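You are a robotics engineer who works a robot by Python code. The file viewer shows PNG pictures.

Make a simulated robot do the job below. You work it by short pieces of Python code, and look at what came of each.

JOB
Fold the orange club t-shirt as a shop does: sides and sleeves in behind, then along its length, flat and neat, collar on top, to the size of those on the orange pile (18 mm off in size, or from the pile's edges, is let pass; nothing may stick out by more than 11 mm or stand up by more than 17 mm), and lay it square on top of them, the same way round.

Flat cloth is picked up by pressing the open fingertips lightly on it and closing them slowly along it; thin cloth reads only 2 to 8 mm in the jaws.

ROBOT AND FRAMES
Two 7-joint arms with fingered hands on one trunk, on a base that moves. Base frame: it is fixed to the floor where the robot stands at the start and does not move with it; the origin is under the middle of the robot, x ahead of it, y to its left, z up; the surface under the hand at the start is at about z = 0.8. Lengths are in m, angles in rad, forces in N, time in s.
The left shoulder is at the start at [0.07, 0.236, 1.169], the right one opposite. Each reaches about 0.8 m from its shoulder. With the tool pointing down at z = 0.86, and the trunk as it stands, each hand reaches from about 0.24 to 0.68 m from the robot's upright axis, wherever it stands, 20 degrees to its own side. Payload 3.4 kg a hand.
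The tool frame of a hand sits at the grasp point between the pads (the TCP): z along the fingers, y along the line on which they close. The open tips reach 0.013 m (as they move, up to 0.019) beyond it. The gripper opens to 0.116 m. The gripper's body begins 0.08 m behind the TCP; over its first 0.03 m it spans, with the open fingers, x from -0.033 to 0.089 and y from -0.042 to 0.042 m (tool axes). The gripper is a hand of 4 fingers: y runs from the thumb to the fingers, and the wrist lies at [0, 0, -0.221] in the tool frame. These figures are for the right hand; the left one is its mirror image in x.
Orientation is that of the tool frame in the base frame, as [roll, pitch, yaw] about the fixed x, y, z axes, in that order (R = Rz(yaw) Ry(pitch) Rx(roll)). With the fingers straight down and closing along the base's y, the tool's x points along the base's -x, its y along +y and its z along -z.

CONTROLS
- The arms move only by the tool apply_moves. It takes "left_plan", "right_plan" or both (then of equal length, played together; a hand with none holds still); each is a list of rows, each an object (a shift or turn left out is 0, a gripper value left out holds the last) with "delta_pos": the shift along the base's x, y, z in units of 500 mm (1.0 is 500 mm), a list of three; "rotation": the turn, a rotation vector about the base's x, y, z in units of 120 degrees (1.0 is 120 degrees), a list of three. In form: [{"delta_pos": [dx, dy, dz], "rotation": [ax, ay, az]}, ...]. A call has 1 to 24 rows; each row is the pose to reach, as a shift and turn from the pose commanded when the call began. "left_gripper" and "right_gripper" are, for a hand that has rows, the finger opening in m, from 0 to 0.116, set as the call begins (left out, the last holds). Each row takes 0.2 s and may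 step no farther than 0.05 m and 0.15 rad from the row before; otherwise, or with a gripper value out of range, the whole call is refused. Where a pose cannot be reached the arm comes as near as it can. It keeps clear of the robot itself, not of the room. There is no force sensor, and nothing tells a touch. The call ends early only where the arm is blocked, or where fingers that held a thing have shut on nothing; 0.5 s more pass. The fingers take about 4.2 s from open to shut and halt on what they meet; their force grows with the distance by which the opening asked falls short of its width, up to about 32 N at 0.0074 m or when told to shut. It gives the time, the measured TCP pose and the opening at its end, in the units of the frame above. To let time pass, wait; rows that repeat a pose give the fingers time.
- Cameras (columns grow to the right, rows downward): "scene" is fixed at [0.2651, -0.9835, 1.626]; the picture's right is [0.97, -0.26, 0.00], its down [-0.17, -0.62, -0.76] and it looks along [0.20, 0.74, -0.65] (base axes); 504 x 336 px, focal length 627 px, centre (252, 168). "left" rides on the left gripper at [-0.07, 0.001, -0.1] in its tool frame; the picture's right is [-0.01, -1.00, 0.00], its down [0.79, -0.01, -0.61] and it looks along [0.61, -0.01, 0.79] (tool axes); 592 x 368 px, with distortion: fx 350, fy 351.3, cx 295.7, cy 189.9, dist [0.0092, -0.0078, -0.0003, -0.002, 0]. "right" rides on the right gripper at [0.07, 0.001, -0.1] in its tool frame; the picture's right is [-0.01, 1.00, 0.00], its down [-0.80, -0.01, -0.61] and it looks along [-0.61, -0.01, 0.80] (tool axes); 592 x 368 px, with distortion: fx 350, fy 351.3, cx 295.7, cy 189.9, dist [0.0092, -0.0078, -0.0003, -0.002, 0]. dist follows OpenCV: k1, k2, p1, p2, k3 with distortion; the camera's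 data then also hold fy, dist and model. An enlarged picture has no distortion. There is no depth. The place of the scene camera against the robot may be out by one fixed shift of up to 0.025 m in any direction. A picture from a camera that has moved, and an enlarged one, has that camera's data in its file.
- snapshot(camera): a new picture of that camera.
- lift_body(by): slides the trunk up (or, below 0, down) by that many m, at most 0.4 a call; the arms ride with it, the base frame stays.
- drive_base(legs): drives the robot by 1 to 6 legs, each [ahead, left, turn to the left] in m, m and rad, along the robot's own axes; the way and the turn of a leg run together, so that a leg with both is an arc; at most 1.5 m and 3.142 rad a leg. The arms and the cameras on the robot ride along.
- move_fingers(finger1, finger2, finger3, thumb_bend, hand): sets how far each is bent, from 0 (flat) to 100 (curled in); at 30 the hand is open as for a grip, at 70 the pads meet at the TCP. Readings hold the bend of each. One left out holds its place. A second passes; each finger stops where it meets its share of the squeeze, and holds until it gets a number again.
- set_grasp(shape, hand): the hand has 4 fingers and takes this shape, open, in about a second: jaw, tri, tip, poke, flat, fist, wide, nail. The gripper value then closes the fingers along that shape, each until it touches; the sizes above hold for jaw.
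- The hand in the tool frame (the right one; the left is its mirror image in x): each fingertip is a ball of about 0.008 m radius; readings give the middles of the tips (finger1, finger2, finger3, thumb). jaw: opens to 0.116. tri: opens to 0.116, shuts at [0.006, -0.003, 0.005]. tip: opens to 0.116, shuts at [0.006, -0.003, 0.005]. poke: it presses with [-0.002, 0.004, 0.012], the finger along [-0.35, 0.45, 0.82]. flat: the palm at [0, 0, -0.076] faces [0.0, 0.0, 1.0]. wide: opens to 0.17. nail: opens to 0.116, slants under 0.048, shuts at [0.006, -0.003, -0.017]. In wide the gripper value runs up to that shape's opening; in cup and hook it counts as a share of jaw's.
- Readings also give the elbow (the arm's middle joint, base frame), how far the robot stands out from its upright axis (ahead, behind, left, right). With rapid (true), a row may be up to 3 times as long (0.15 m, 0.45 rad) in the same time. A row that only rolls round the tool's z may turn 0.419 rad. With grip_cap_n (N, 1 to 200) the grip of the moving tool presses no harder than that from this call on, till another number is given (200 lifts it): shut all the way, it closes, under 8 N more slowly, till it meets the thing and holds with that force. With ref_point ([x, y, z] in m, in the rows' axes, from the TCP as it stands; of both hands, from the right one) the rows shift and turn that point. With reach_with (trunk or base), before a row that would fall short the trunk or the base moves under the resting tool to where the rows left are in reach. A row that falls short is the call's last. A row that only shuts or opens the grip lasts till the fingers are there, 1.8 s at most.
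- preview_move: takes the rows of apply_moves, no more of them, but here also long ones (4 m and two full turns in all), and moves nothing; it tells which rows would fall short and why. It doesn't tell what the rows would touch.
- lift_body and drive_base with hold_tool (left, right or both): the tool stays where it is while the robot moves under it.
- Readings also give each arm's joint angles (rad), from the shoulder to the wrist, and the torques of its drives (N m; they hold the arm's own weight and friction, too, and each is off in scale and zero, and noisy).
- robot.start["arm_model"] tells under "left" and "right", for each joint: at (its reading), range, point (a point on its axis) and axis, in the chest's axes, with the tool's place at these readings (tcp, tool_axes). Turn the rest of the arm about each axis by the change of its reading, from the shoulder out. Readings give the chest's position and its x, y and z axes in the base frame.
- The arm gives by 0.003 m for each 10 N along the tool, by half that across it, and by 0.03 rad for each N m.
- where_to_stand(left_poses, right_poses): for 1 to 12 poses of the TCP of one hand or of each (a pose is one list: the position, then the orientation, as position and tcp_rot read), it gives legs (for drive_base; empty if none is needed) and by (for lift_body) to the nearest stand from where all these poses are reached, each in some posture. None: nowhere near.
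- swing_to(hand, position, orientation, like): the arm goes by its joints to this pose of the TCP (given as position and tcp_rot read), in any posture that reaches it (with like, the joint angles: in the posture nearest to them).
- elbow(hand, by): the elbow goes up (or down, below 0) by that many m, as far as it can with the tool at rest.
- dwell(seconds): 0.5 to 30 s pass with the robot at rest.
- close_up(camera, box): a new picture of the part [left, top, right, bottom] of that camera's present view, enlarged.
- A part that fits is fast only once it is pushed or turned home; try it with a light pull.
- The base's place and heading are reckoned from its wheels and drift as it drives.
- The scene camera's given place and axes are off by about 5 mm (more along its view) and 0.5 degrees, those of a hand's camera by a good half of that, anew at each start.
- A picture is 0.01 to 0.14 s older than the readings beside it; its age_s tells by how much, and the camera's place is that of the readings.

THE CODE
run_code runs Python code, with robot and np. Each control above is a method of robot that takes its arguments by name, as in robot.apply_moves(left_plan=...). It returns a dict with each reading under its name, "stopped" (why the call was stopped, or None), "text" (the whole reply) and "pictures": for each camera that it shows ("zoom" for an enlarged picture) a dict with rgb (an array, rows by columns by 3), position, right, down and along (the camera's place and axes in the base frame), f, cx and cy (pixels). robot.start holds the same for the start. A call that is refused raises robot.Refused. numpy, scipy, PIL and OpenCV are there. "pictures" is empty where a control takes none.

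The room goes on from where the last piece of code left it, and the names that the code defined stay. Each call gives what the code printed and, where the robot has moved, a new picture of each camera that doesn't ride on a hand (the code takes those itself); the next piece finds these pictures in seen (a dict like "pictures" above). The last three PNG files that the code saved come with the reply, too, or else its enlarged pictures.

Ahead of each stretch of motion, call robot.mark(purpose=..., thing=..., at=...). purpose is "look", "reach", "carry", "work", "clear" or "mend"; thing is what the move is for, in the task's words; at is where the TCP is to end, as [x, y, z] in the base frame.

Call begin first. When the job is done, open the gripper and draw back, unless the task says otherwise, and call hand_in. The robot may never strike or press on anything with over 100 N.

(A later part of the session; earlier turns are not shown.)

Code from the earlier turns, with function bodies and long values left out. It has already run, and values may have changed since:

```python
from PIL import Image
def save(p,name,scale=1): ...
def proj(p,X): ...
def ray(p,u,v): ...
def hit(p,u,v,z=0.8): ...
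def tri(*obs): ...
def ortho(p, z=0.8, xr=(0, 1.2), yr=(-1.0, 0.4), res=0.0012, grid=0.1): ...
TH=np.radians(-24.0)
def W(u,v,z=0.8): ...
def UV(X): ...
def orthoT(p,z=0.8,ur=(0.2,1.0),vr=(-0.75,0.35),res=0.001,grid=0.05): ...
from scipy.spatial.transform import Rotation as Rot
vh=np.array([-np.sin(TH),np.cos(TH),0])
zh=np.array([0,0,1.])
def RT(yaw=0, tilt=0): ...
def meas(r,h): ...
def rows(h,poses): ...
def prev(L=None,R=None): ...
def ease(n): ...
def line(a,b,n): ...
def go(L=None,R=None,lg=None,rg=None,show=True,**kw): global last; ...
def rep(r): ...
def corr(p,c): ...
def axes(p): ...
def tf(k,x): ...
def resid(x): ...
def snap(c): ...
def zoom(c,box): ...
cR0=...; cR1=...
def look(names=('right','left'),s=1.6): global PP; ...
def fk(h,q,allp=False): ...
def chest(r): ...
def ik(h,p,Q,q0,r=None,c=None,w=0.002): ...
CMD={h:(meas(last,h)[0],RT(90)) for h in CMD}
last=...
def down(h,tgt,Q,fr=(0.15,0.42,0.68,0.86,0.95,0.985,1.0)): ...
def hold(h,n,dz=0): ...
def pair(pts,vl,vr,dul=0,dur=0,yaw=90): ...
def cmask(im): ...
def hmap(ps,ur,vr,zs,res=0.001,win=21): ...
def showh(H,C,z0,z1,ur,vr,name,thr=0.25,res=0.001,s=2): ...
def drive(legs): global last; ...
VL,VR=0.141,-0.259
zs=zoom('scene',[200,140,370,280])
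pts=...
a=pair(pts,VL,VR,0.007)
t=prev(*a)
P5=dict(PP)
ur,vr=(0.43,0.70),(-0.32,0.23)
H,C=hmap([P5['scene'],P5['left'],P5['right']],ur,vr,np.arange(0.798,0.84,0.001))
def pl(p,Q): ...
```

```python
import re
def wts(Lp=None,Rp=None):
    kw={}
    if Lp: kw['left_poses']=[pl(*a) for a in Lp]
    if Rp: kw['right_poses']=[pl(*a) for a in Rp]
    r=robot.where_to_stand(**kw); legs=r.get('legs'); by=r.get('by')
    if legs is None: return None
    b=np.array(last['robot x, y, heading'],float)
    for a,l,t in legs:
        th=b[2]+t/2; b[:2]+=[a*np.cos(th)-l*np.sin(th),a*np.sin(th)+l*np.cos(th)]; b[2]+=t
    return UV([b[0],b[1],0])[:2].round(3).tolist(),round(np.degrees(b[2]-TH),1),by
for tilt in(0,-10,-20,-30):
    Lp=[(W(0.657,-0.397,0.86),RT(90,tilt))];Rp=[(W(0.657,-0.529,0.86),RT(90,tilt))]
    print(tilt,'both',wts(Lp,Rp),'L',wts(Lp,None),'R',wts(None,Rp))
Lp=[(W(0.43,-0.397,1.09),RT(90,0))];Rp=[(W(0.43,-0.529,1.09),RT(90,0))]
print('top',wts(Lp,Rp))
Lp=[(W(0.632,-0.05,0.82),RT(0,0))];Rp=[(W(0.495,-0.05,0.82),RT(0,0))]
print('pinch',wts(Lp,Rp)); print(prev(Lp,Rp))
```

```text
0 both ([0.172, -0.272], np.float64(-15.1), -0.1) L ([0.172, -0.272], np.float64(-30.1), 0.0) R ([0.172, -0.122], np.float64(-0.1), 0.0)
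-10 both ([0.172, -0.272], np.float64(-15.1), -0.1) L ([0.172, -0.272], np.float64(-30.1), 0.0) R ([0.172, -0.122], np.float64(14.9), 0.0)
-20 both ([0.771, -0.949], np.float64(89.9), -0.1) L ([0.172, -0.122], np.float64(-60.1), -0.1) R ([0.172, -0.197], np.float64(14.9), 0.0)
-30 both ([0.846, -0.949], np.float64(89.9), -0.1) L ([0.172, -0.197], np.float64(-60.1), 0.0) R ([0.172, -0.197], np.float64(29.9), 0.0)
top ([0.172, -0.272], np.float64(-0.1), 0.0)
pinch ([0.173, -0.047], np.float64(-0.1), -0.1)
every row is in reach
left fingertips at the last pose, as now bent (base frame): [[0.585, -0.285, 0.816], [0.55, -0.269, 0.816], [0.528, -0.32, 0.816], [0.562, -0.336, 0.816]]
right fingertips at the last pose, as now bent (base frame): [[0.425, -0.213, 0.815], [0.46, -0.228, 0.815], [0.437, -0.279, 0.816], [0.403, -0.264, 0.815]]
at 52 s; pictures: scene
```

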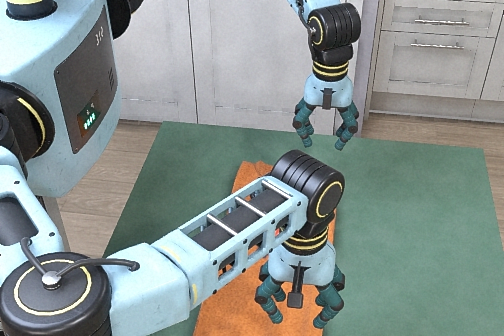

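```python
def chest_at(bu,bv,hd,dz=0):
    return W(bu+0.001,bv-0.001,1.170+dz),Rot.from_rotvec([0,0,TH+np.radians(hd)]).as_matrix()
qL=np.array(last['left_joint angles']);qR=np.array(last['right_joint angles'])
for bu,bv in[(0.172,-0.272),(0.2,-0.272),(0.21,-0.25)]:
  for hd in(-10,-15,-20):
    for dz in(0,-0.07):
      o=[]
      for tilt in(-15,-25):
        c=chest_at(bu,bv,hd,dz)
        a,ea=ik('left',W(0.66,-0.397,0.86),RT(90,tilt),np.array([1.45,0.1,-1.9,0.8,-1.1,1.6,0.5]),c=c)
        b,eb=ik('right',W(0.66,-0.529,0.86),RT(90,tilt),np.array([1.35,0.4,-1.7,0.8,-1.3,1.7,0.5]),c=c)
        o.append('tilt %d: L q2 %.2f q4 %.2f e %.3f | R q4 %.2f e %.3f'%(tilt,a[1],a[3],ea,b[3],eb))
      print(bu,bv,hd,dz,' ; '.join(o))
# yellow cloth height
print([ (UV(X).round(3),np.round(e,4)) for X,e in [tri((cR0,5,130),(cR1,260,266)),tri((cR0,27,143),(cR1,277,268))]])
```

```text
0.172 -0.272 -10 0 tilt -15: L q2 -0.17 q4 0.64 e 0.000 | R q4 1.05 e 0.000 ; tilt -25: L q2 -0.35 q4 0.20 e 0.011 | R q4 0.64 e 0.000
0.172 -0.272 -10 -0.07 tilt -15: L q2 -0.12 q4 0.75 e 0.000 | R q4 1.12 e 0.000 ; tilt -25: L q2 -0.35 q4 0.20 e 0.005 | R q4 0.77 e 0.000
0.172 -0.272 -15 0 tilt -15: L q2 0.04 q4 0.90 e 0.000 | R q4 0.86 e 0.000 ; tilt -25: L q2 -0.14 q4 0.45 e 0.000 | R q4 0.21 e 0.005
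0.172 -0.272 -15 -0.07 tilt -15: L q2 0.07 q4 0.97 e 0.000 | R q4 0.94 e 0.000 ; tilt -25: L q2 -0.05 q4 0.63 e 0.000 | R q4 0.39 e 0.000
0.172 -0.272 -20 0 tilt -15: L q2 0.21 q4 1.09 e 0.000 | R q4 0.58 e 0.000 ; tilt -25: L q2 0.11 q4 0.80 e 0.000 | R q4 0.20 e 0.019
0.172 -0.272 -20 -0.07 tilt -15: L q2 0.25 q4 1.15 e 0.000 | R q4 0.70 e 0.000 ; tilt -25: L q2 0.17 q4 0.90 e 0.000 | R q4 0.20 e 0.013
0.2 -0.272 -10 0 tilt -15: L q2 -0.07 q4 0.90 e 0.000 | R q4 1.26 e 0.000 ; tilt -25: L q2 -0.24 q4 0.47 e 0.000 | R q4 0.96 e 0.000
0.2 -0.272 -10 -0.07 tilt -15: L q2 -0.03 q4 0.98 e 0.000 | R q4 1.32 e 0.000 ; tilt -25: L q2 -0.16 q4 0.65 e 0.000 | R q4 1.05 e 0.000
0.2 -0.272 -15 0 tilt -15: L q2 0.10 q4 1.09 e 0.000 | R q4 1.11 e 0.000 ; tilt -25: L q2 0.00 q4 0.80 e 0.000 | R q4 0.74 e 0.000
0.2 -0.272 -15 -0.07 tilt -15: L q2 0.13 q4 1.15 e 0.000 | R q4 1.17 e 0.000 ; tilt -25: L q2 0.05 q4 0.91 e 0.000 | R q4 0.85 e 0.000
0.2 -0.272 -20 0 tilt -15: L q2 0.25 q4 1.24 e 0.000 | R q4 0.93 e 0.000 ; tilt -25: L q2 0.19 q4 1.01 e 0.000 | R q4 0.29 e 0.000
0.2 -0.272 -20 -0.07 tilt -15: L q2 0.29 q4 1.30 e 0.000 | R q4 1.00 e 0.000 ; tilt -25: L q2 0.23 q4 1.10 e 0.000 | R q4 0.55 e 0.000
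0.21 -0.25 -10 0 tilt -15: L q2 -0.15 q4 0.83 e 0.000 | R q4 1.32 e 0.000 ; tilt -25: L q2 -0.38 q4 0.27 e 0.001 | R q4 1.04 e 0.000
0.21 -0.25 -10 -0.07 tilt -15: L q2 -0.11 q4 0.91 e 0.000 | R q4 1.38 e 0.000 ; tilt -25: L q2 -0.25 q4 0.54 e 0.000 | R q4 1.12 e 0.000
0.21 -0.25 -15 0 tilt -15: L q2 0.02 q4 1.03 e 0.000 | R q4 1.18 e 0.000 ; tilt -25: L q2 -0.08 q4 0.73 e 0.000 | R q4 0.84 e 0.000
0.21 -0.25 -15 -0.07 tilt -15: L q2 0.06 q4 1.10 e 0.000 | R q4 1.24 e 0.000 ; tilt -25: L q2 -0.02 q4 0.84 e 0.000 | R q4 0.94 e 0.000
0.21 -0.25 -20 0 tilt -15: L q2 0.18 q4 1.19 e 0.000 | R q4 1.01 e 0.000 ; tilt -25: L q2 0.12 q4 0.96 e 0.000 | R q4 0.55 e 0.000
0.21 -0.25 -20 -0.07 tilt -15: L q2 0.22 q4 1.25 e 0.000 | R q4 1.08 e 0.000 ; tilt -25: L q2 0.16 q4 1.04 e 0.000 | R q4 0.70 e 0.000
[(array([ 0.729, -0.494,  0.806]), array([0.0013, 0.0013])), (array([ 0.733, -0.466,  0.809]), array([0.0006, 0.0006]))]
at 52 s; pictures: none, as the robot has not moved
```

```python
UL,UR,VM=0.631,0.496,-0.051
robot.mark(purpose="reach",thing="orange club t-shirt, cross fold line",at=[float(a) for a in W(UR,VM,0.816)])
La=line(CMD['left'],(W(UL,VM,0.90),RT(0)),14); Ra=line(CMD['right'],(W(UR,VM,0.90),RT(0)),14)
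t=prev(La,Ra); print(t[:300])
if t.startswith('every'): go(La,Ra,lg=0.06,rg=0.06); look(); save(zoom('scene',[180,100,400,336]),'zs.png',2)
```

```text
every row is in reach
left fingertips at the last pose, as now bent (base frame): [[0.584, -0.285, 0.896], [0.549, -0.27, 0.896], [0.526, -0.321, 0.896], [0.561, -0.336, 0.896]]
right fingertips at the last pose, as now bent (base frame): [[0.425, -0.214, 0.895], [0.46, -0.23, 0.895], [0.437, -0.281
t 56.4 chest z 1.1713
left uvz [ 0.6301 -0.051   0.8995] err mm [-0.9 -0.  -0.5] deg 0.42 w 0.0592 bend [50.0, 50.0, 50.0, 49.0]
   tips [[-19.1, 37.3, 4.2], [19.6, 38.0, 4.2], [19.3, -36.9, 3.5], [-19.6, -38.0, 4.1]] tip z [0.8952 0.8955 0.8961 0.8952]
   q [1.674, 0.225, -1.843, 1.518, -1.452, 1.333, -0.304] tau [15.44, 1.64, 8.66, 1.0, 0.21, -0.33, -0.13] elbow [0.513 0.222 1.192]
right uvz [ 0.4947 -0.0499  0.9001] err mm [-1.3  1.1  0.1] deg 0.22 w 0.0594 bend [50.0, 50.0, 49.0, 49.0]
   tips [[18.1, 37.7, 4.9], [-19.1, 37.9, 4.5], [-18.7, -38.2, 4.6], [17.8, -38.1, 4.7]] tip z [0.8952 0.8955 0.8955 0.8955]
   q [2.365, -0.066, -2.33, 2.058, -0.887, 0.661, 3.016] tau [8.9, 3.87, 3.69, -3.17, 0.0, 0.23, -0.16] elbow [ 0.446 -0.246  1.351]
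at 56 s; pictures: scene, right.png, left.png, zs.png
```

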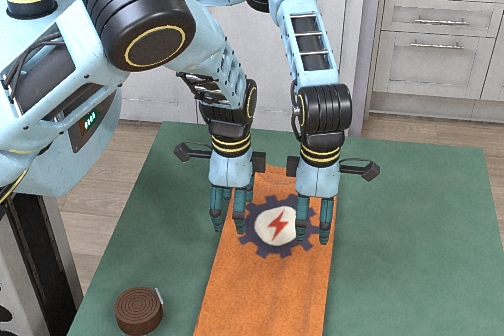

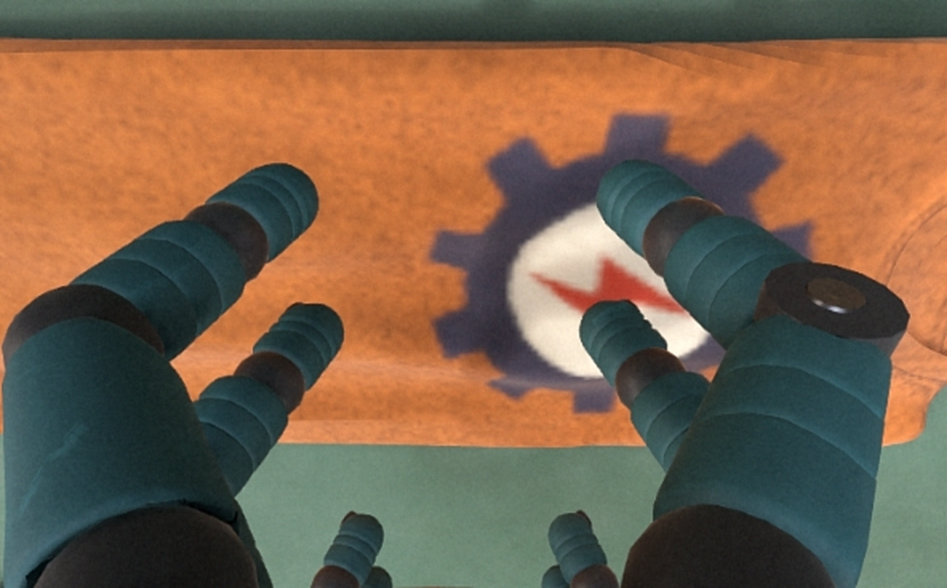

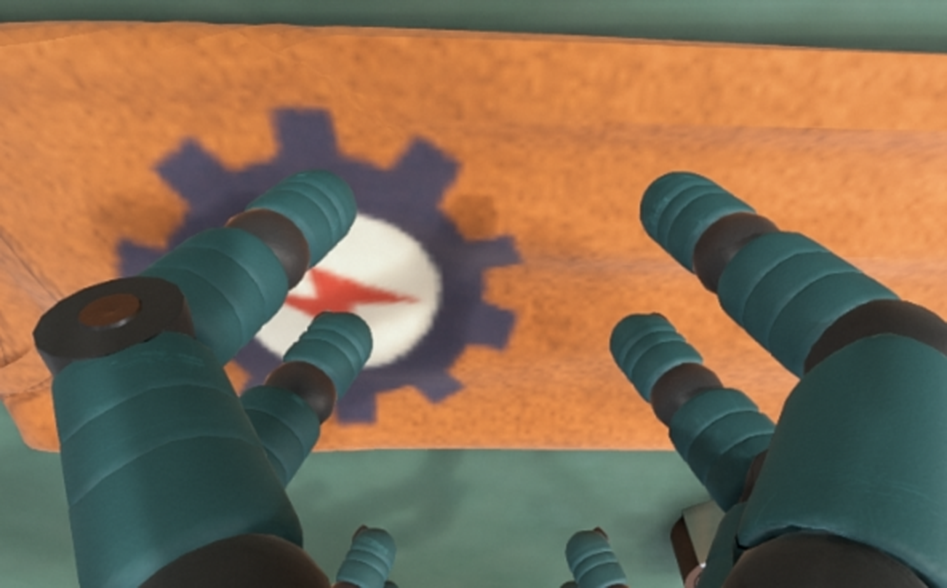

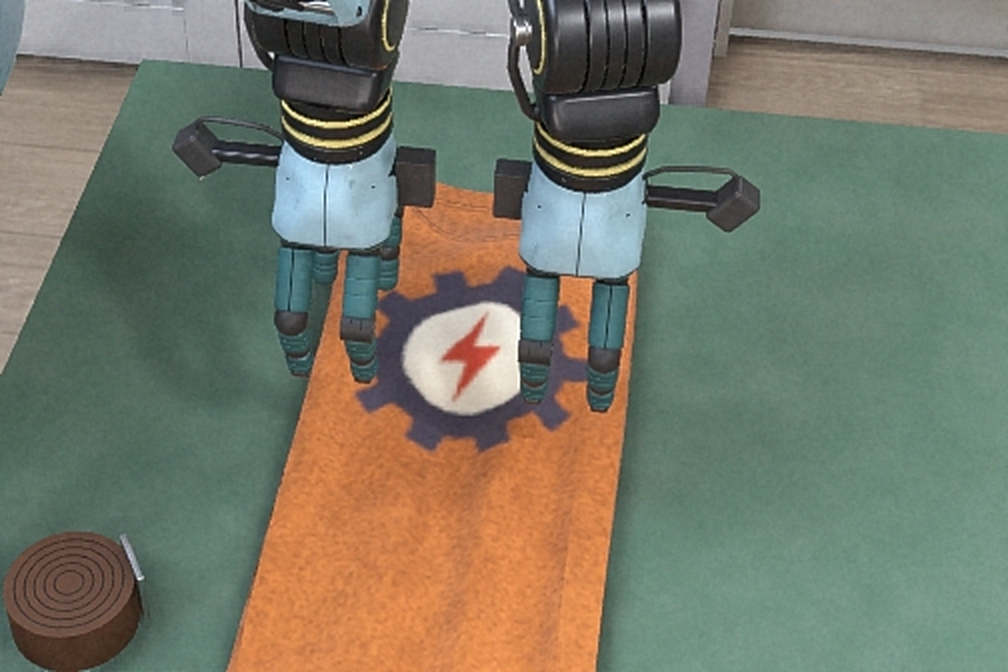

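```python
print(last['text'][-420:])
P6=dict(PP); P6['sz']=zoom('scene',[180,140,380,336])
qL=np.array(last['left_joint angles']);qR=np.array(last['right_joint angles'])
for du in(0,-0.06,-0.1):
    c=chest_at(0.1725+du,-0.047,0)
    for h,u,q0 in(('right',UR,qR),('left',UL,qL)):
        q=q0.copy()
        for z in(0.815,0.9,1.0,1.09):
            q,e=ik(h,W(u,VM,z),RT(0),q,c=c); print(du,h,z,q.round(2),round(e,4))
zs_=[0.87,0.84,0.815,0.85,0.89,0.93,0.97,1.01,1.05,1.09]
print(prev([(W(UL,VM,z),RT(0)) for z in zs_],[(W(UR,VM,z),RT(0)) for z in zs_]))
ur,vr=(0.43,0.70),(-0.32,0.23)
H,C=hmap([P6['sz'],P6['left'],P6['right']],ur,vr,np.arange(0.798,0.84,0.001)); showh(H,C,0.8,0.83,ur,vr,'h.png')
Image.fromarray(np.vstack([orthoT(P6[c],0.810,ur,vr,0.0005,0.02) for c in('right','left')])).save('a.png')
```

```text
t_elbow: [0.307, -0.406, 1.351]
left joints allow a turn about the tool's z of: [2.618, -3.316]
right joints allow a turn about the tool's z of: [0.349, -6.283]
trunk travel left (down, up): [-0.677, 0.263]
robot x, y, heading: [0.1384, -0.1135, -0.421]
stands out: [0.56, 0.26, 0.34, 0.3]
chest position: [0.1393, -0.1148, 1.1713]
chest axes: [[0.9134, -0.407, -0.0028], [0.407, 0.9134, -0.0002], [0.0027, -0.001, 1.0]]
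0 right 0.815 [ 2.24 -0.33 -2.54  1.96 -0.83  0.39  2.98] 0.0
0 right 0.9 [ 2.43 -0.12 -2.38  2.06 -0.75  0.6   2.9 ] 0.0
0 right 1.0 [ 2.59  0.08 -2.23  2.06 -0.63  0.89  2.81] 0.0
0 right 1.09 [ 2.69  0.2  -2.13  1.95 -0.52  1.16  2.75] 0.0
0 left 0.815 [ 1.52  0.16 -1.94  1.41 -1.56  1.2  -0.32] 0.0
0 left 0.9 [ 1.67  0.22 -1.84  1.5  -1.45  1.33 -0.31] 0.0
0 left 1.0 [ 1.82  0.24 -1.72  1.5  -1.32  1.51 -0.33] 0.0
0 left 1.09 [ 1.95  0.21 -1.62  1.39 -1.21  1.67 -0.38] 0.0
-0.06 right 0.815 [ 2.06 -0.14 -2.5   1.76 -0.97  0.61  2.9 ] 0.0
-0.06 right 0.9 [ 2.24 -0.01 -2.37  1.85 -0.88  0.78  2.84] 0.0
-0.06 right 1.0 [ 2.41  0.12 -2.23  1.85 -0.76  1.02  2.76] 0.0
-0.06 right 1.09 [ 2.52  0.19 -2.12  1.75 -0.65  1.25  2.69] 0.0
-0.06 left 0.815 [ 1.47  0.05 -1.9   1.06 -1.49  1.24 -0.56] 0.0
-0.06 left 0.9 [ 1.63  0.11 -1.82  1.17 -1.42  1.37 -0.53] 0.0
-0.06 left 1.0 [ 1.78  0.12 -1.73  1.17 -1.33  1.54 -0.54] 0.0
-0.06 left 1.09 [ 1.92  0.07 -1.65  1.04 -1.25  1.71 -0.6 ] 0.0
-0.1 right 0.815 [ 1.98 -0.1  -2.49  1.6  -0.95  0.7   2.77] 0.0
-0.1 right 0.9 [ 2.16  0.   -2.37  1.69 -0.87  0.85  2.73] 0.0
-0.1 right 1.0 [ 2.33  0.1  -2.25  1.69 -0.76  1.08  2.67] 0.0
-0.1 right 1.09 [ 2.44  0.15 -2.15  1.58 -0.67  1.3   2.61] 0.0
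-0.1 left 0.815 [ 1.42 -0.09 -1.86  0.7  -1.45  1.28 -0.78] 0.0001
-0.1 left 0.9 [ 1.58 -0.01 -1.81  0.86 -1.41  1.4  -0.71] 0.0
-0.1 left 1.0 [ 1.75 -0.01 -1.73  0.86 -1.33  1.57 -0.72] 0.0
-0.1 left 1.09 [ 1.88 -0.09 -1.66  0.67 -1.28  1.74 -0.8 ] 0.0
every row is in reach
left fingertips at the last pose, as now bent (base frame): [[0.587, -0.277, 1.086], [0.553, -0.261, 1.086], [0.523, -0.329, 1.086], [0.557, -0.345, 1.086]]
right fingertips at the last pose, as now bent (base frame): [[0.429, -0.205, 1.085], [0.464, -0.22, 1.085], [0.433, -0.29, 1.086], [0.4, -0.275, 1.085]]
at 56 s; pictures: scene, h.png, a.png
```

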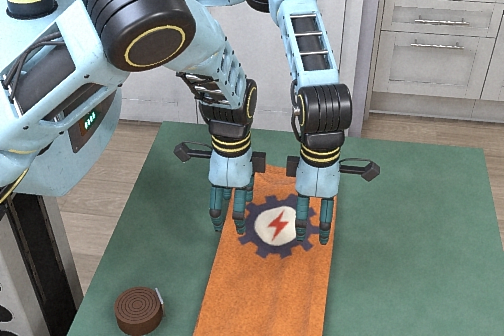

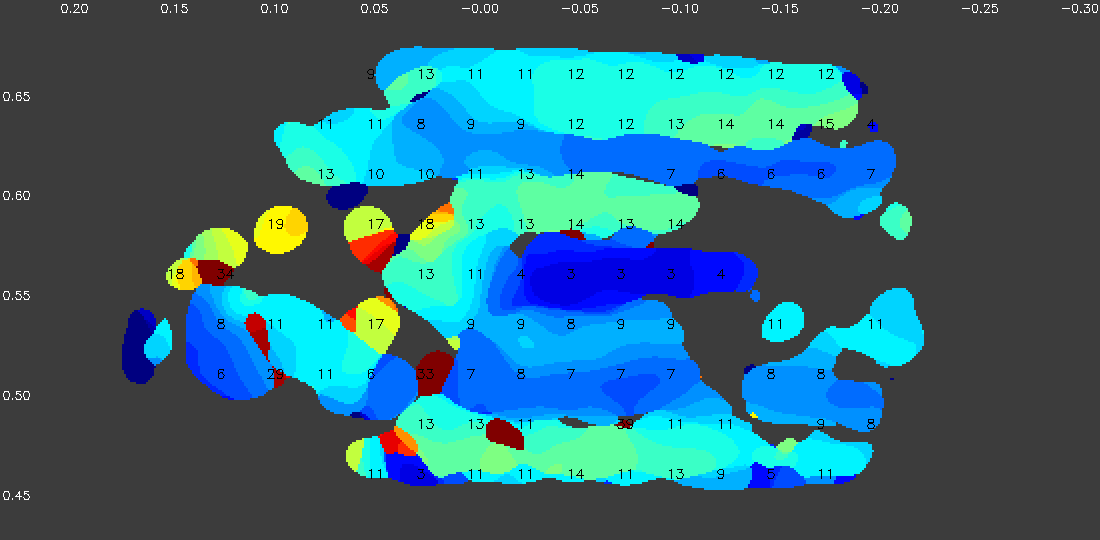

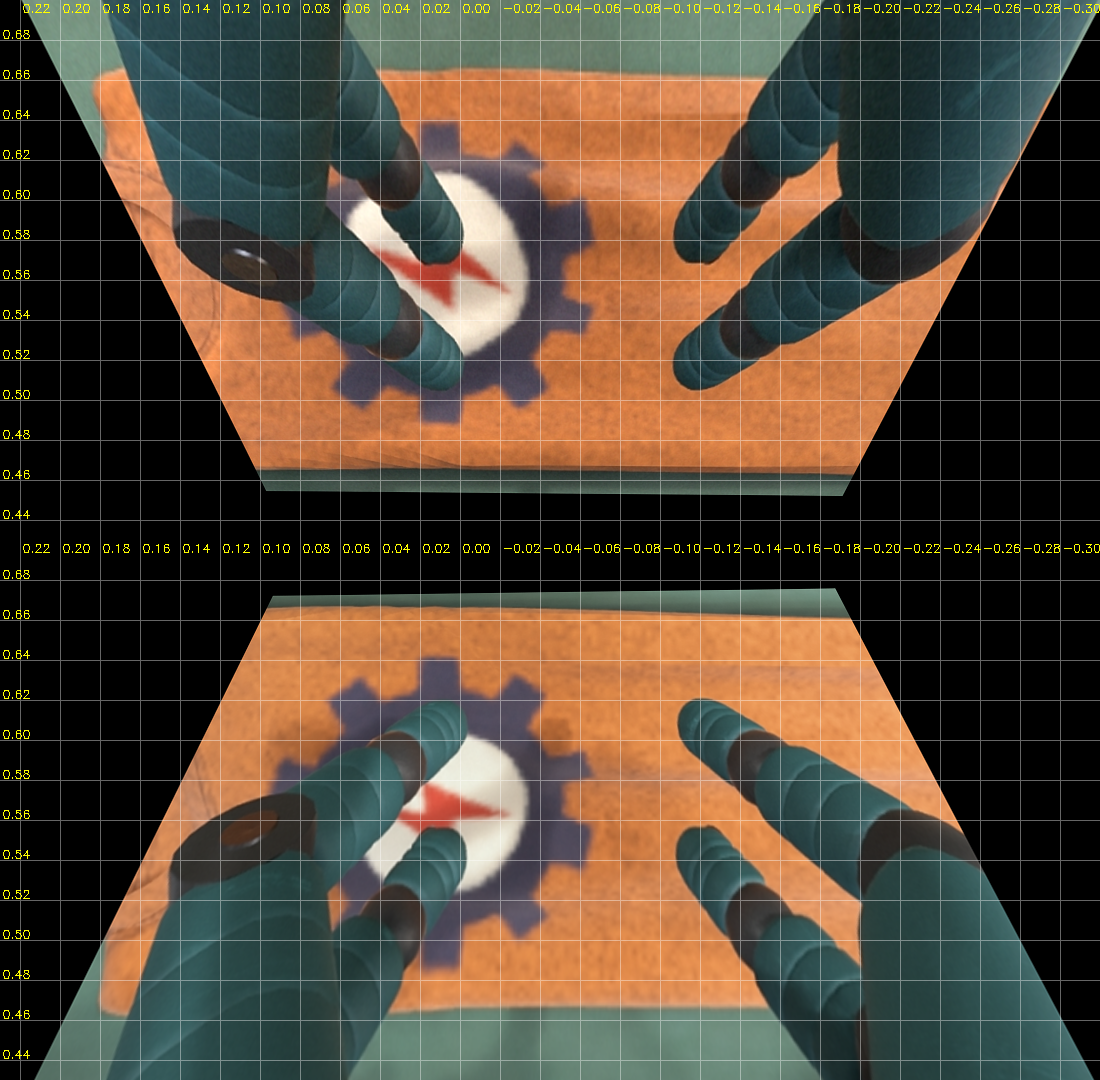

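```python
for h,u,q0 in(('right',UR,qR),('left',UL,qL)):
    q=q0.copy()
    for z in(0.815,1.0,1.10):
        q,e=ik(h,W(u,VM,z),RT(0),q,c=chest_at(0.1725,-0.047,0,-0.065)); print(h,z,q.round(2),round(e,4))
z0=last['chest position'][2]
last=robot.lift_body(by=-0.065); print(last['stopped'])
for h in CMD: CMD[h]=(CMD[h][0]+zh*(-0.065),CMD[h][1])
rep(last)
```

```text
right 0.815 [ 2.35 -0.13 -2.39  2.04 -0.85  0.58  2.98] 0.0
right 1.0 [ 2.63  0.2  -2.12  1.99 -0.6   1.11  2.81] 0.0
right 1.1 [ 2.71  0.25 -2.02  1.79 -0.5   1.4   2.74] 0.0
left 0.815 [ 1.64  0.21 -1.87  1.49 -1.48  1.3  -0.31] 0.0
left 1.0 [ 1.92  0.22 -1.64  1.43 -1.24  1.62 -0.36] 0.0
left 1.1 [ 2.06  0.14 -1.55  1.21 -1.14  1.82 -0.44] 0.0
None
t 57.6 chest z 1.1053
left uvz [ 0.6303 -0.0514  0.8356] err mm [-0.7 -0.4  0.6] deg 0.42 w 0.0592 bend [50.0, 50.0, 50.0, 49.0]
   tips [[-19.1, 37.3, 4.2], [19.6, 38.0, 4.2], [19.3, -36.9, 3.5], [-19.6, -38.0, 4.1]] tip z [0.8313 0.8316 0.8322 0.8313]
   q [1.684, 0.223, -1.848, 1.52, -1.442, 1.33, -0.304] tau [16.09, 0.98, 8.94, 0.29, 0.33, -0.17, -0.2] elbow [0.512 0.221 1.128]
right uvz [ 0.4947 -0.0501  0.8358] err mm [-1.3  0.9  0.8] deg 0.23 w 0.0594 bend [50.0, 50.0, 49.0, 49.0]
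   tips [[18.1, 37.7, 4.9], [-19.1, 37.9, 4.5], [-18.7, -38.2, 4.6], [17.8, -38.1, 4.7]] tip z [0.831  0.8312 0.8311 0.8312]
   q [2.37, -0.063, -2.328, 2.059, -0.88, 0.663, 3.009] tau [8.99, 3.69, 3.56, -3.25, -0.05, 0.25, -0.15] elbow [ 0.445 -0.246  1.286]
at 58 s; pictures: scene
```

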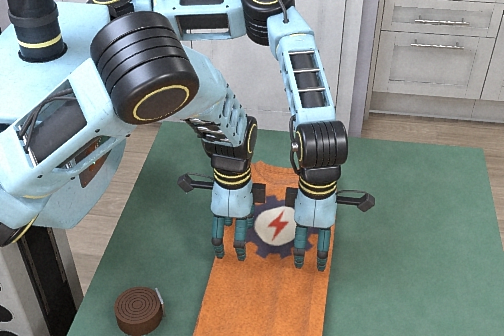

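```python
fr=(0.35,0.7,0.92,1.0)
go(down('left',W(UL+0.001,VM,0.8143),RT(0),fr),down('right',W(UR+0.001,VM-0.001,0.8143),RT(0),fr)); look()
```

```text
t 59.0 chest z 1.1059
left uvz [ 0.6307 -0.0511  0.8166] err mm [-1.3 -0.1  2.3] deg 0.31 w 0.0594 bend [50.0, 50.0, 50.0, 49.0]
   tips [[-18.3, 38.3, 4.6], [19.6, 38.0, 4.2], [19.2, -38.1, 3.7], [-19.6, -38.0, 4.1]] tip z [0.812  0.8126 0.8129 0.8123]
   q [1.649, 0.213, -1.871, 1.501, -1.468, 1.297, -0.309] tau [13.26, 1.43, 6.17, 0.68, 0.25, -0.15, -0.18] elbow [0.513 0.219 1.119]
right uvz [ 0.496  -0.0514  0.8165] err mm [-1.   0.6  2.2] deg 0.25 w 0.0594 bend [49.0, 49.0, 50.0, 50.0]
   tips [[18.1, 37.7, 4.9], [-19.1, 37.9, 4.5], [-18.7, -38.2, 4.6], [17.8, -38.1, 4.7]] tip z [0.8116 0.8119 0.8119 0.8119]
   q [2.332, -0.105, -2.37, 2.042, -0.908, 0.613, 3.023] tau [7.67, 3.0, 2.71, -2.12, 0.05, 0.4, -0.18] elbow [ 0.45  -0.236  1.277]
at 59 s; pictures: scene, right.png, left.png
```

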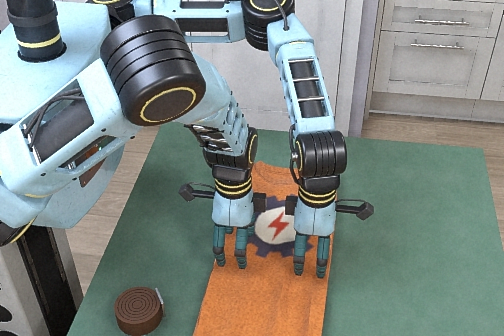

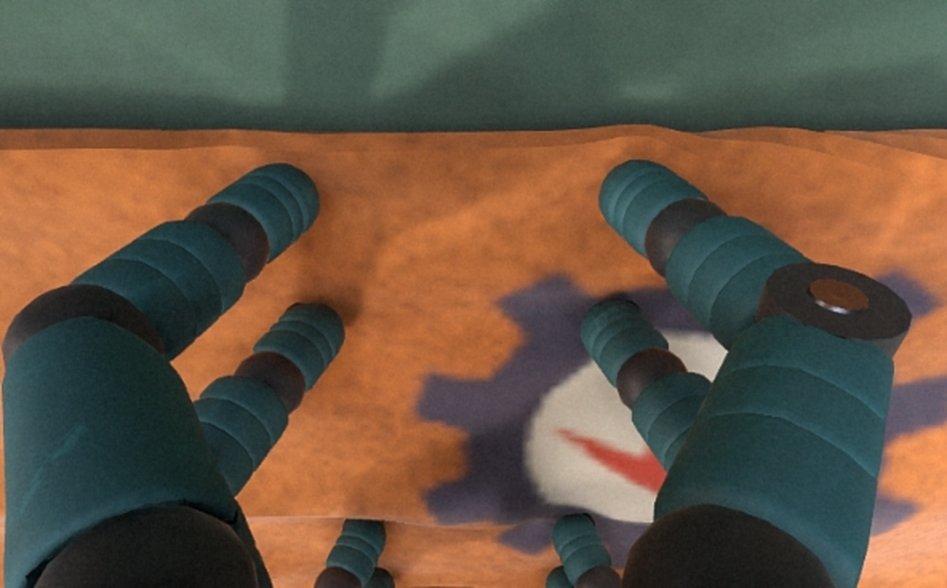

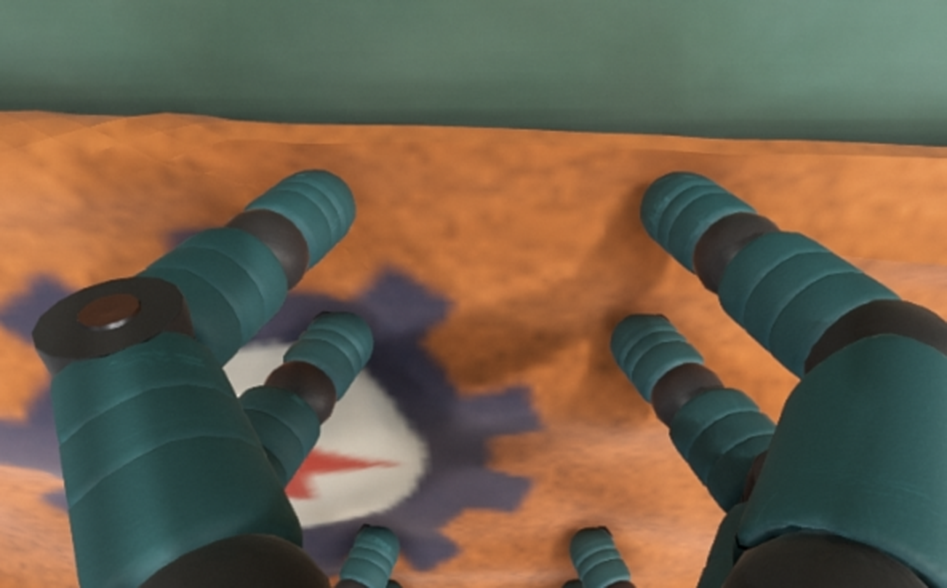

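```python
robot.mark(purpose="work",thing="orange club t-shirt, pinch the cross fold line",at=[float(a) for a in W(UR,VM,0.816)])
go(hold('left',2,0.0005),hold('right',2,0.0005),lg=0.035,rg=0.035); look()
```

```text
t 60.5 chest z 1.1058
left uvz [ 0.6307 -0.0509  0.8159] err mm [-1.3  0.1  1.1] deg 0.31 w 0.0181 bend [70.0, 69.0, 69.0, 64.0]
   tips [[-18.3, 9.7, 1.9], [19.0, 11.1, 2.0], [18.7, -11.2, 1.7], [-18.2, -12.9, 3.7]] tip z [0.8139 0.814  0.8143 0.8121]
   q [1.649, 0.213, -1.871, 1.501, -1.47, 1.297, -0.307] tau [14.6, 1.04, 7.21, 0.93, 0.36, -0.23, -0.18] elbow [0.513 0.219 1.119]
right uvz [ 0.4957 -0.0514  0.8161] err mm [-1.3  0.6  1.3] deg 0.25 w 0.018 bend [69.0, 69.0, 69.0, 65.0]
   tips [[18.9, 10.4, 2.1], [-18.6, 10.9, 2.1], [-18.5, -10.6, 1.9], [17.3, -13.5, 2.2]] tip z [0.8141 0.8139 0.8141 0.814 ]
   q [2.332, -0.106, -2.37, 2.042, -0.908, 0.611, 3.025] tau [8.59, 3.46, 3.14, -2.47, 0.06, 0.25, -0.18] elbow [ 0.45  -0.235  1.277]
at 61 s; pictures: scene, right.png, left.png
```

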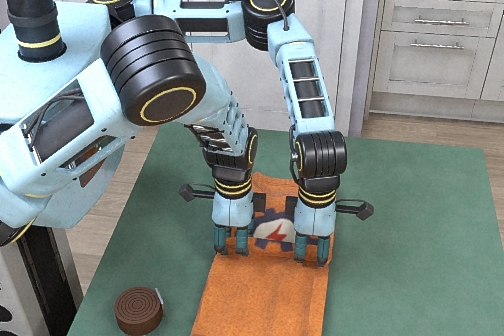

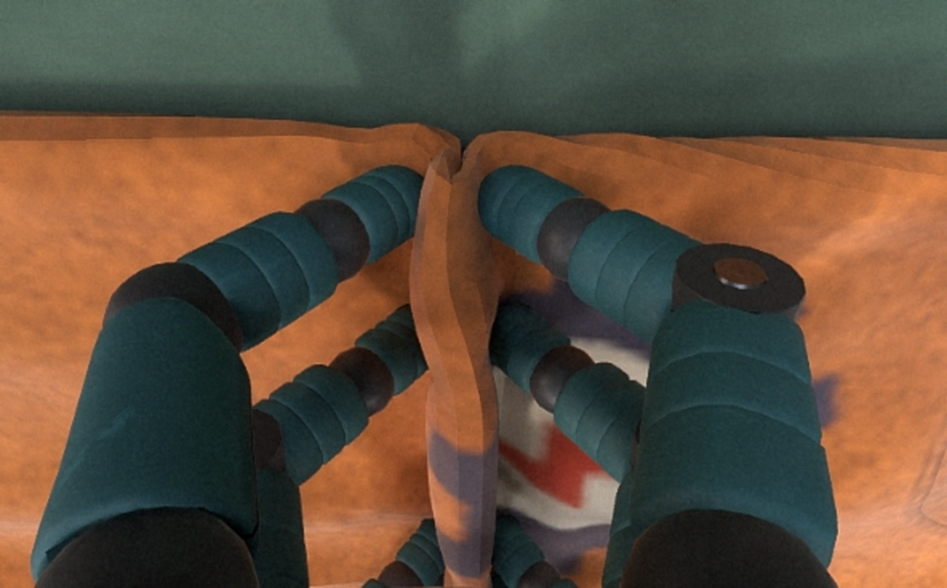

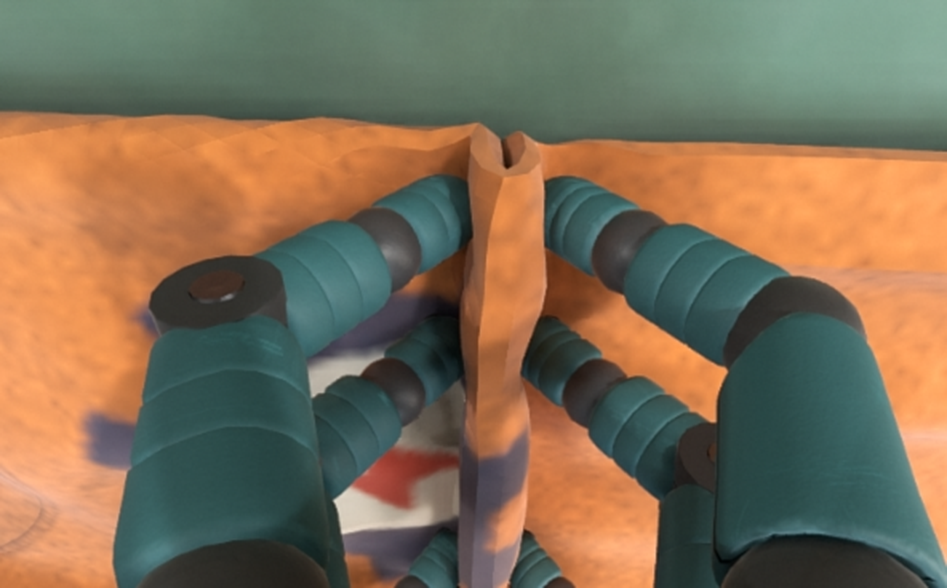

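```python
go(hold('left',1),hold('right',1),lg=0.0,rg=0.0,show=False)
robot.mark(purpose="work",thing="orange club t-shirt, fold along its length",at=[float(a) for a in W(UR,VM,1.09)])
def pair2(pts):
    # centre u,v,z, yaw, tilt, half spacing
    L=[];R_=[]
    for u,v,z,yaw,t,s in pts:
        a=np.radians(yaw); du,dv=s*np.cos(a),s*np.sin(a)
        L.append((W(u+du,v+dv,z),RT(yaw,t))); R_.append((W(u-du,v-dv,z),RT(yaw,t)))
    return L,R_
UC=(UL+UR)/2+0.001; HS=(UL-UR)/2
zs_=[0.821,0.834,0.852,0.873,0.895,0.917,0.936,0.946]
a=pair2([(UC,VM,z,0,0,HS+min(0.001,0.0003*(i+1))) for i,z in enumerate(zs_)]); t=prev(*a); print(t[:200])
if t.startswith('every'): go(*a); look(); save(zoom('scene',[180,100,400,336]),'zs.png',2)
```

```text
every row is in reach
left fingertips at the last pose, as now bent (base frame): [[0.577, -0.304, 0.944], [0.543, -0.288, 0.944], [0.536, -0.304, 0.944], [0.57, -0.322, 0.944]]
right fingertips at th
t 64.0 chest z 1.1057
left uvz [ 0.632  -0.0514  0.9464] err mm [-1.  -0.4  0.4] deg 0.42 w 0.0142 bend [71.0, 70.0, 70.0, 65.0]
   tips [[-19.3, 7.5, 2.2], [19.0, 8.5, 2.1], [19.3, -9.2, 1.9], [-18.6, -11.3, 2.5]] tip z [0.9441 0.9444 0.9446 0.9438]
   q [1.841, 0.243, -1.702, 1.501, -1.302, 1.531, -0.335] tau [16.38, 0.82, 8.9, -0.18, 0.21, -0.17, -0.22] elbow [0.504 0.225 1.175]
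right uvz [ 0.4949 -0.0508  0.9465] err mm [-1.1  0.2  0.5] deg 0.23 w 0.0142 bend [70.0, 70.0, 70.0, 66.0]
   tips [[19.2, 9.1, 2.5], [-19.1, 8.9, 1.9], [-19.1, -9.4, 1.7], [19.0, -10.8, 1.7]] tip z [0.9441 0.9445 0.9447 0.9449]
   q [2.543, 0.141, -2.159, 2.049, -0.703, 0.969, 2.885] tau [8.69, 3.32, 4.31, -4.05, 0.07, 0.25, -0.21] elbow [ 0.408 -0.3    1.323]
at 66 s; pictures: scene, right.png, left.png, zs.png
```

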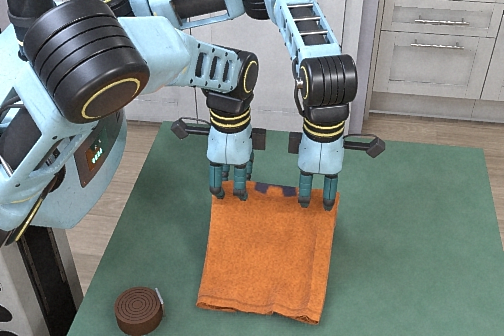

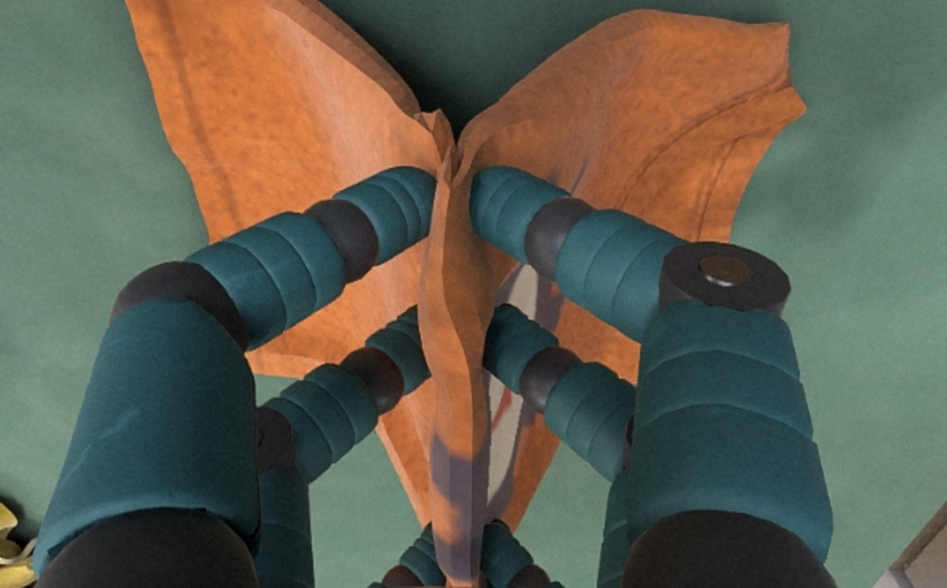

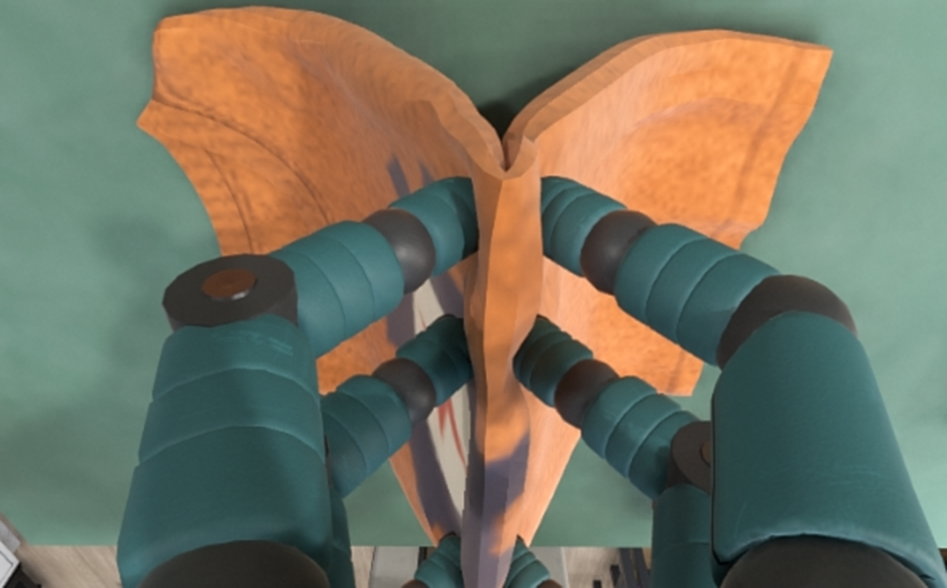

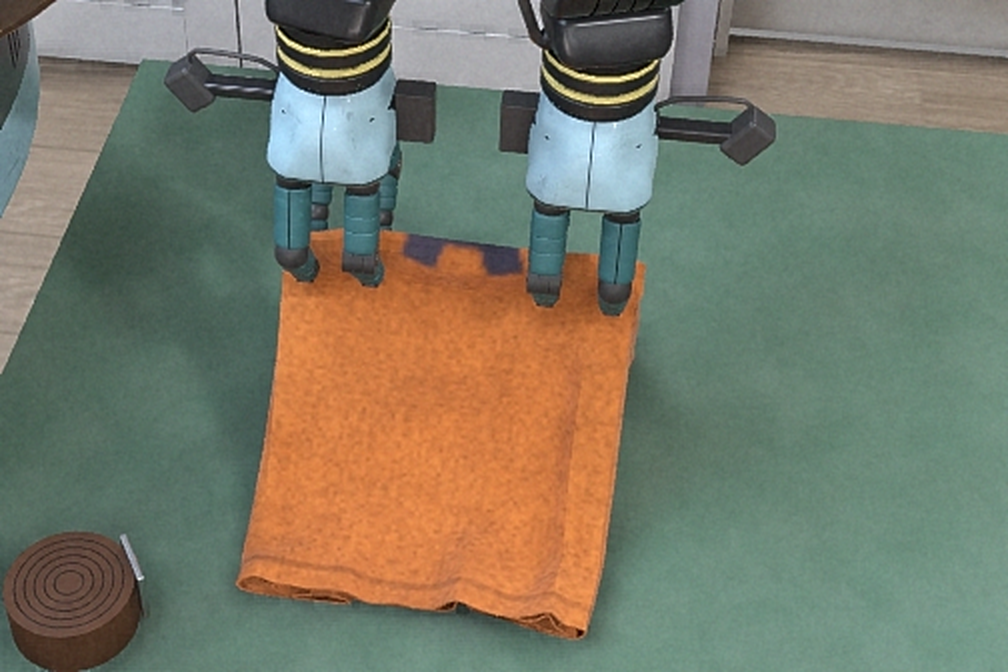

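```python
print(last['time'], UV(CMD['right'][0]))
zs_=[0.956,0.974,0.993,1.011,1.028,1.044,1.060,1.074,1.082]
a=pair2([(UC,VM,z,0,0,HS+0.001) for z in zs_]); t=prev(*a); print(t[:200])
if t.startswith('every') and abs(CMD['right'][0][2]-0.946)<0.002: go(*a); look(); save(zoom('scene',[160,60,400,336]),'zs.png',2)
```

```text
64.0 [ 0.496 -0.051  0.946]
every row is in reach
left fingertips at the last pose, as now bent (base frame): [[0.577, -0.304, 1.08], [0.543, -0.288, 1.08], [0.536, -0.304, 1.08], [0.57, -0.322, 1.08]]
right fingertips at the la
t 72.7 chest z 1.1066
left uvz [ 0.6322 -0.0514  1.082 ] err mm [-0.8 -0.4  0. ] deg 0.42 w 0.0142 bend [71.0, 70.0, 70.0, 65.0]
   tips [[-19.3, 7.5, 2.2], [19.0, 8.5, 2.1], [19.3, -9.2, 1.9], [-18.6, -11.3, 2.5]] tip z [1.0797 1.08   1.0802 1.0794]
   q [2.042, 0.171, -1.571, 1.272, -1.141, 1.78, -0.422] tau [14.47, 2.34, 7.01, -0.52, 0.13, -0.28, -0.22] elbow [0.485 0.206 1.231]
right uvz [ 0.4954 -0.0507  1.0826] err mm [-0.6  0.3  0.6] deg 0.3 w 0.0142 bend [70.0, 70.0, 70.0, 66.0]
   tips [[19.2, 9.1, 2.5], [-19.1, 8.9, 1.9], [-19.1, -9.4, 1.7], [19.0, -10.8, 1.7]] tip z [1.0802 1.0806 1.0808 1.081 ]
   q [2.677, 0.253, -2.0, 1.833, -0.536, 1.363, 2.78] tau [7.49, 2.25, 3.75, -5.32, 0.04, 0.19, -0.13] elbow [ 0.373 -0.328  1.344]
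at 75 s; pictures: scene, right.png, left.png, zs.png
```

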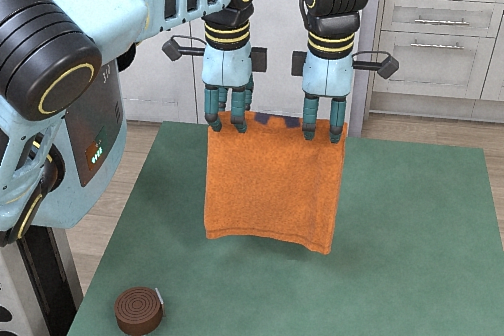

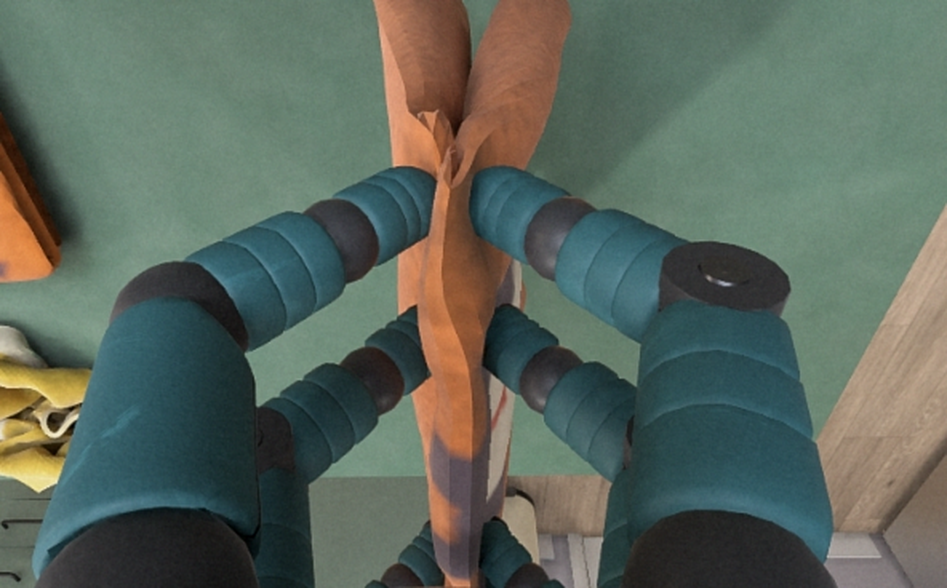

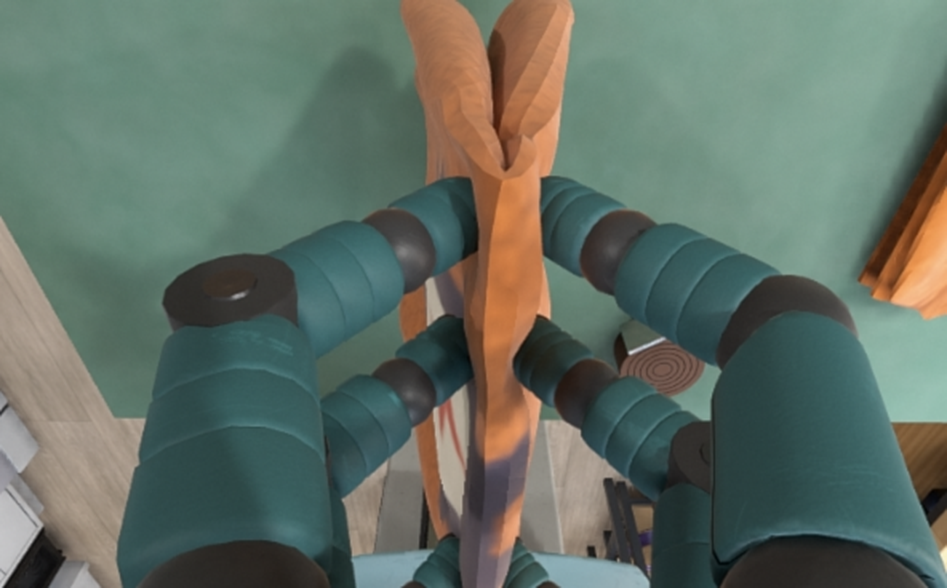

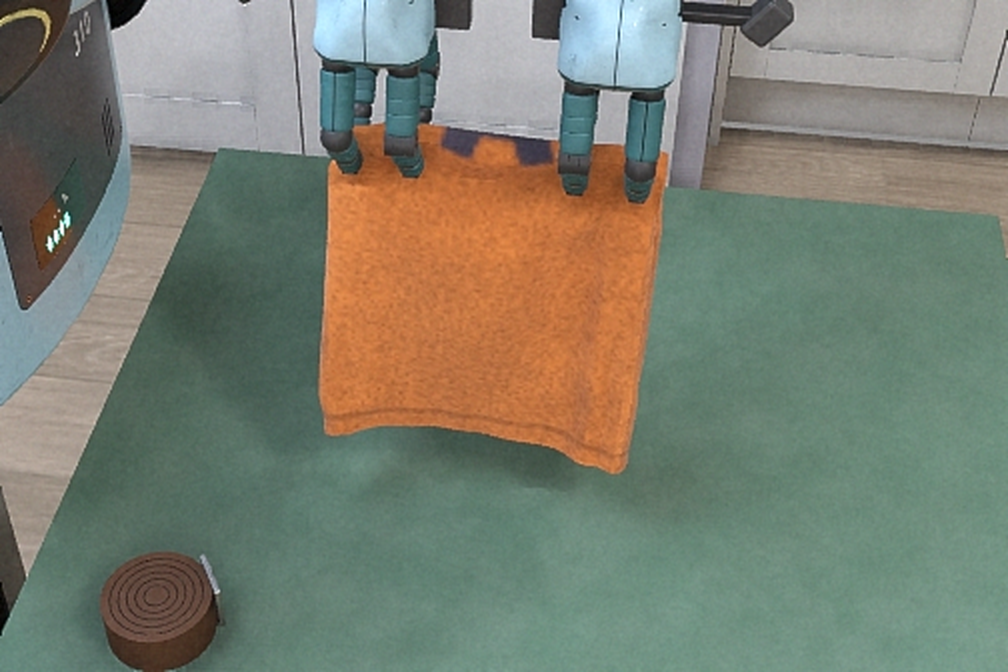

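```python
def hitv(p,px,py,v):
    d=ray(p,px,py); o=np.asarray(p['position']); t=(v-o@vh)/(d@vh); return UV(o+t*d)
for px in [(35,228),(70,224),(100,195),(120,160),(127,120)]: print(px,hitv(PP['scene'],*px,-0.047).round(3),hitv(PP['scene'],*px,-0.13).round(3))
print('hem corners',hitv(PP['scene'],206,238,-0.07).round(3),hitv(PP['scene'],329,254,-0.07).round(3))
bs=np.array([0.1725,-0.0474,-0.12]); bt=np.array([0.195,-0.262,-14.0])
def rot2(a): a=np.radians(a); return np.array([[np.cos(a),-np.sin(a)],[np.sin(a),np.cos(a)]])
cen=bs[:2]+rot2(bs[2]-bt[2])@(np.array([0.46,-0.463])-bt[:2]); yw=92+bs[2]-bt[2]; print(cen,yw)
n=22; e_=ease(n); e_=np.cumsum(np.sin(np.pi*(np.arange(n)+0.7)/(n+0.4))**0.7); e_/=e_[-1]
pts=[(UC+(cen[0]-UC)*f**1.5,VM+(cen[1]-VM)*f,1.082+0.018*min(1,3*f),yw*f,0,HS+0.001) for f in e_]
print(np.diff(e_).max()*np.radians(yw))
ROT=pair2(pts); print(prev(*ROT)[:700])
for h,pl_ in zip(('left','right'),ROT):
    q=np.array(last[h+'_joint angles'])
    for p,Q in pl_[3::6]:
        q,e=ik(h,p,Q,q); print(h,q.round(2),round(e,4))
```

```text
(35, 228) [ 0.122 -0.047  0.793] [ 0.181 -0.13   0.887]
(70, 224) [ 0.194 -0.047  0.815] [ 0.245 -0.13   0.906]
(100, 195) [ 0.264 -0.047  0.896] [ 0.308 -0.13   0.977]
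(120, 160) [ 0.312 -0.047  0.979] [ 0.351 -0.13   1.051]
(127, 120) [ 0.336 -0.047  1.061] [ 0.371 -0.13   1.124]
hem corners [ 0.452 -0.07   0.843] [ 0.66  -0.07   0.838]
[ 0.4779798  -0.17896022] 105.88
0.1169136791268312
every row is in reach
left fingertips at the last pose, as now bent (base frame): [[0.367, -0.27, 1.098], [0.361, -0.307, 1.098], [0.379, -0.31, 1.098], [0.386, -0.273, 1.098]]
right fingertips at the last pose, as now bent (base frame): [[0.342, -0.442, 1.098], [0.347, -0.405, 1.098], [0.365, -0.407, 1.098], [0.361, -0.445, 1.098]]
left [ 2.06  0.17 -1.59  1.27 -1.12  1.77 -0.23] 0.0
left [ 2.18  0.2  -1.64  1.41 -0.99  1.72  0.47] 0.0
left [ 2.36  0.18 -1.69  1.62 -0.79  1.58  1.3 ] 0.0
left [ 2.49  0.1  -1.7   1.67 -0.66  1.49  1.75] 0.0
right [ 2.66  0.37 -1.99  1.9  -0.59  1.4   2.59] 0.0
right [ 2.61  0.68 -1.93  2.03 -0.72  1.57  1.97] 0.0
right [ 2.54  0.92 -1.87  2.1  -0.83  1.72  1.24] 0.0
right [ 2.5   1.   -1.82  2.11 -0.87  1.78  0.84] 0.0
at 79 s; pictures: scene
```

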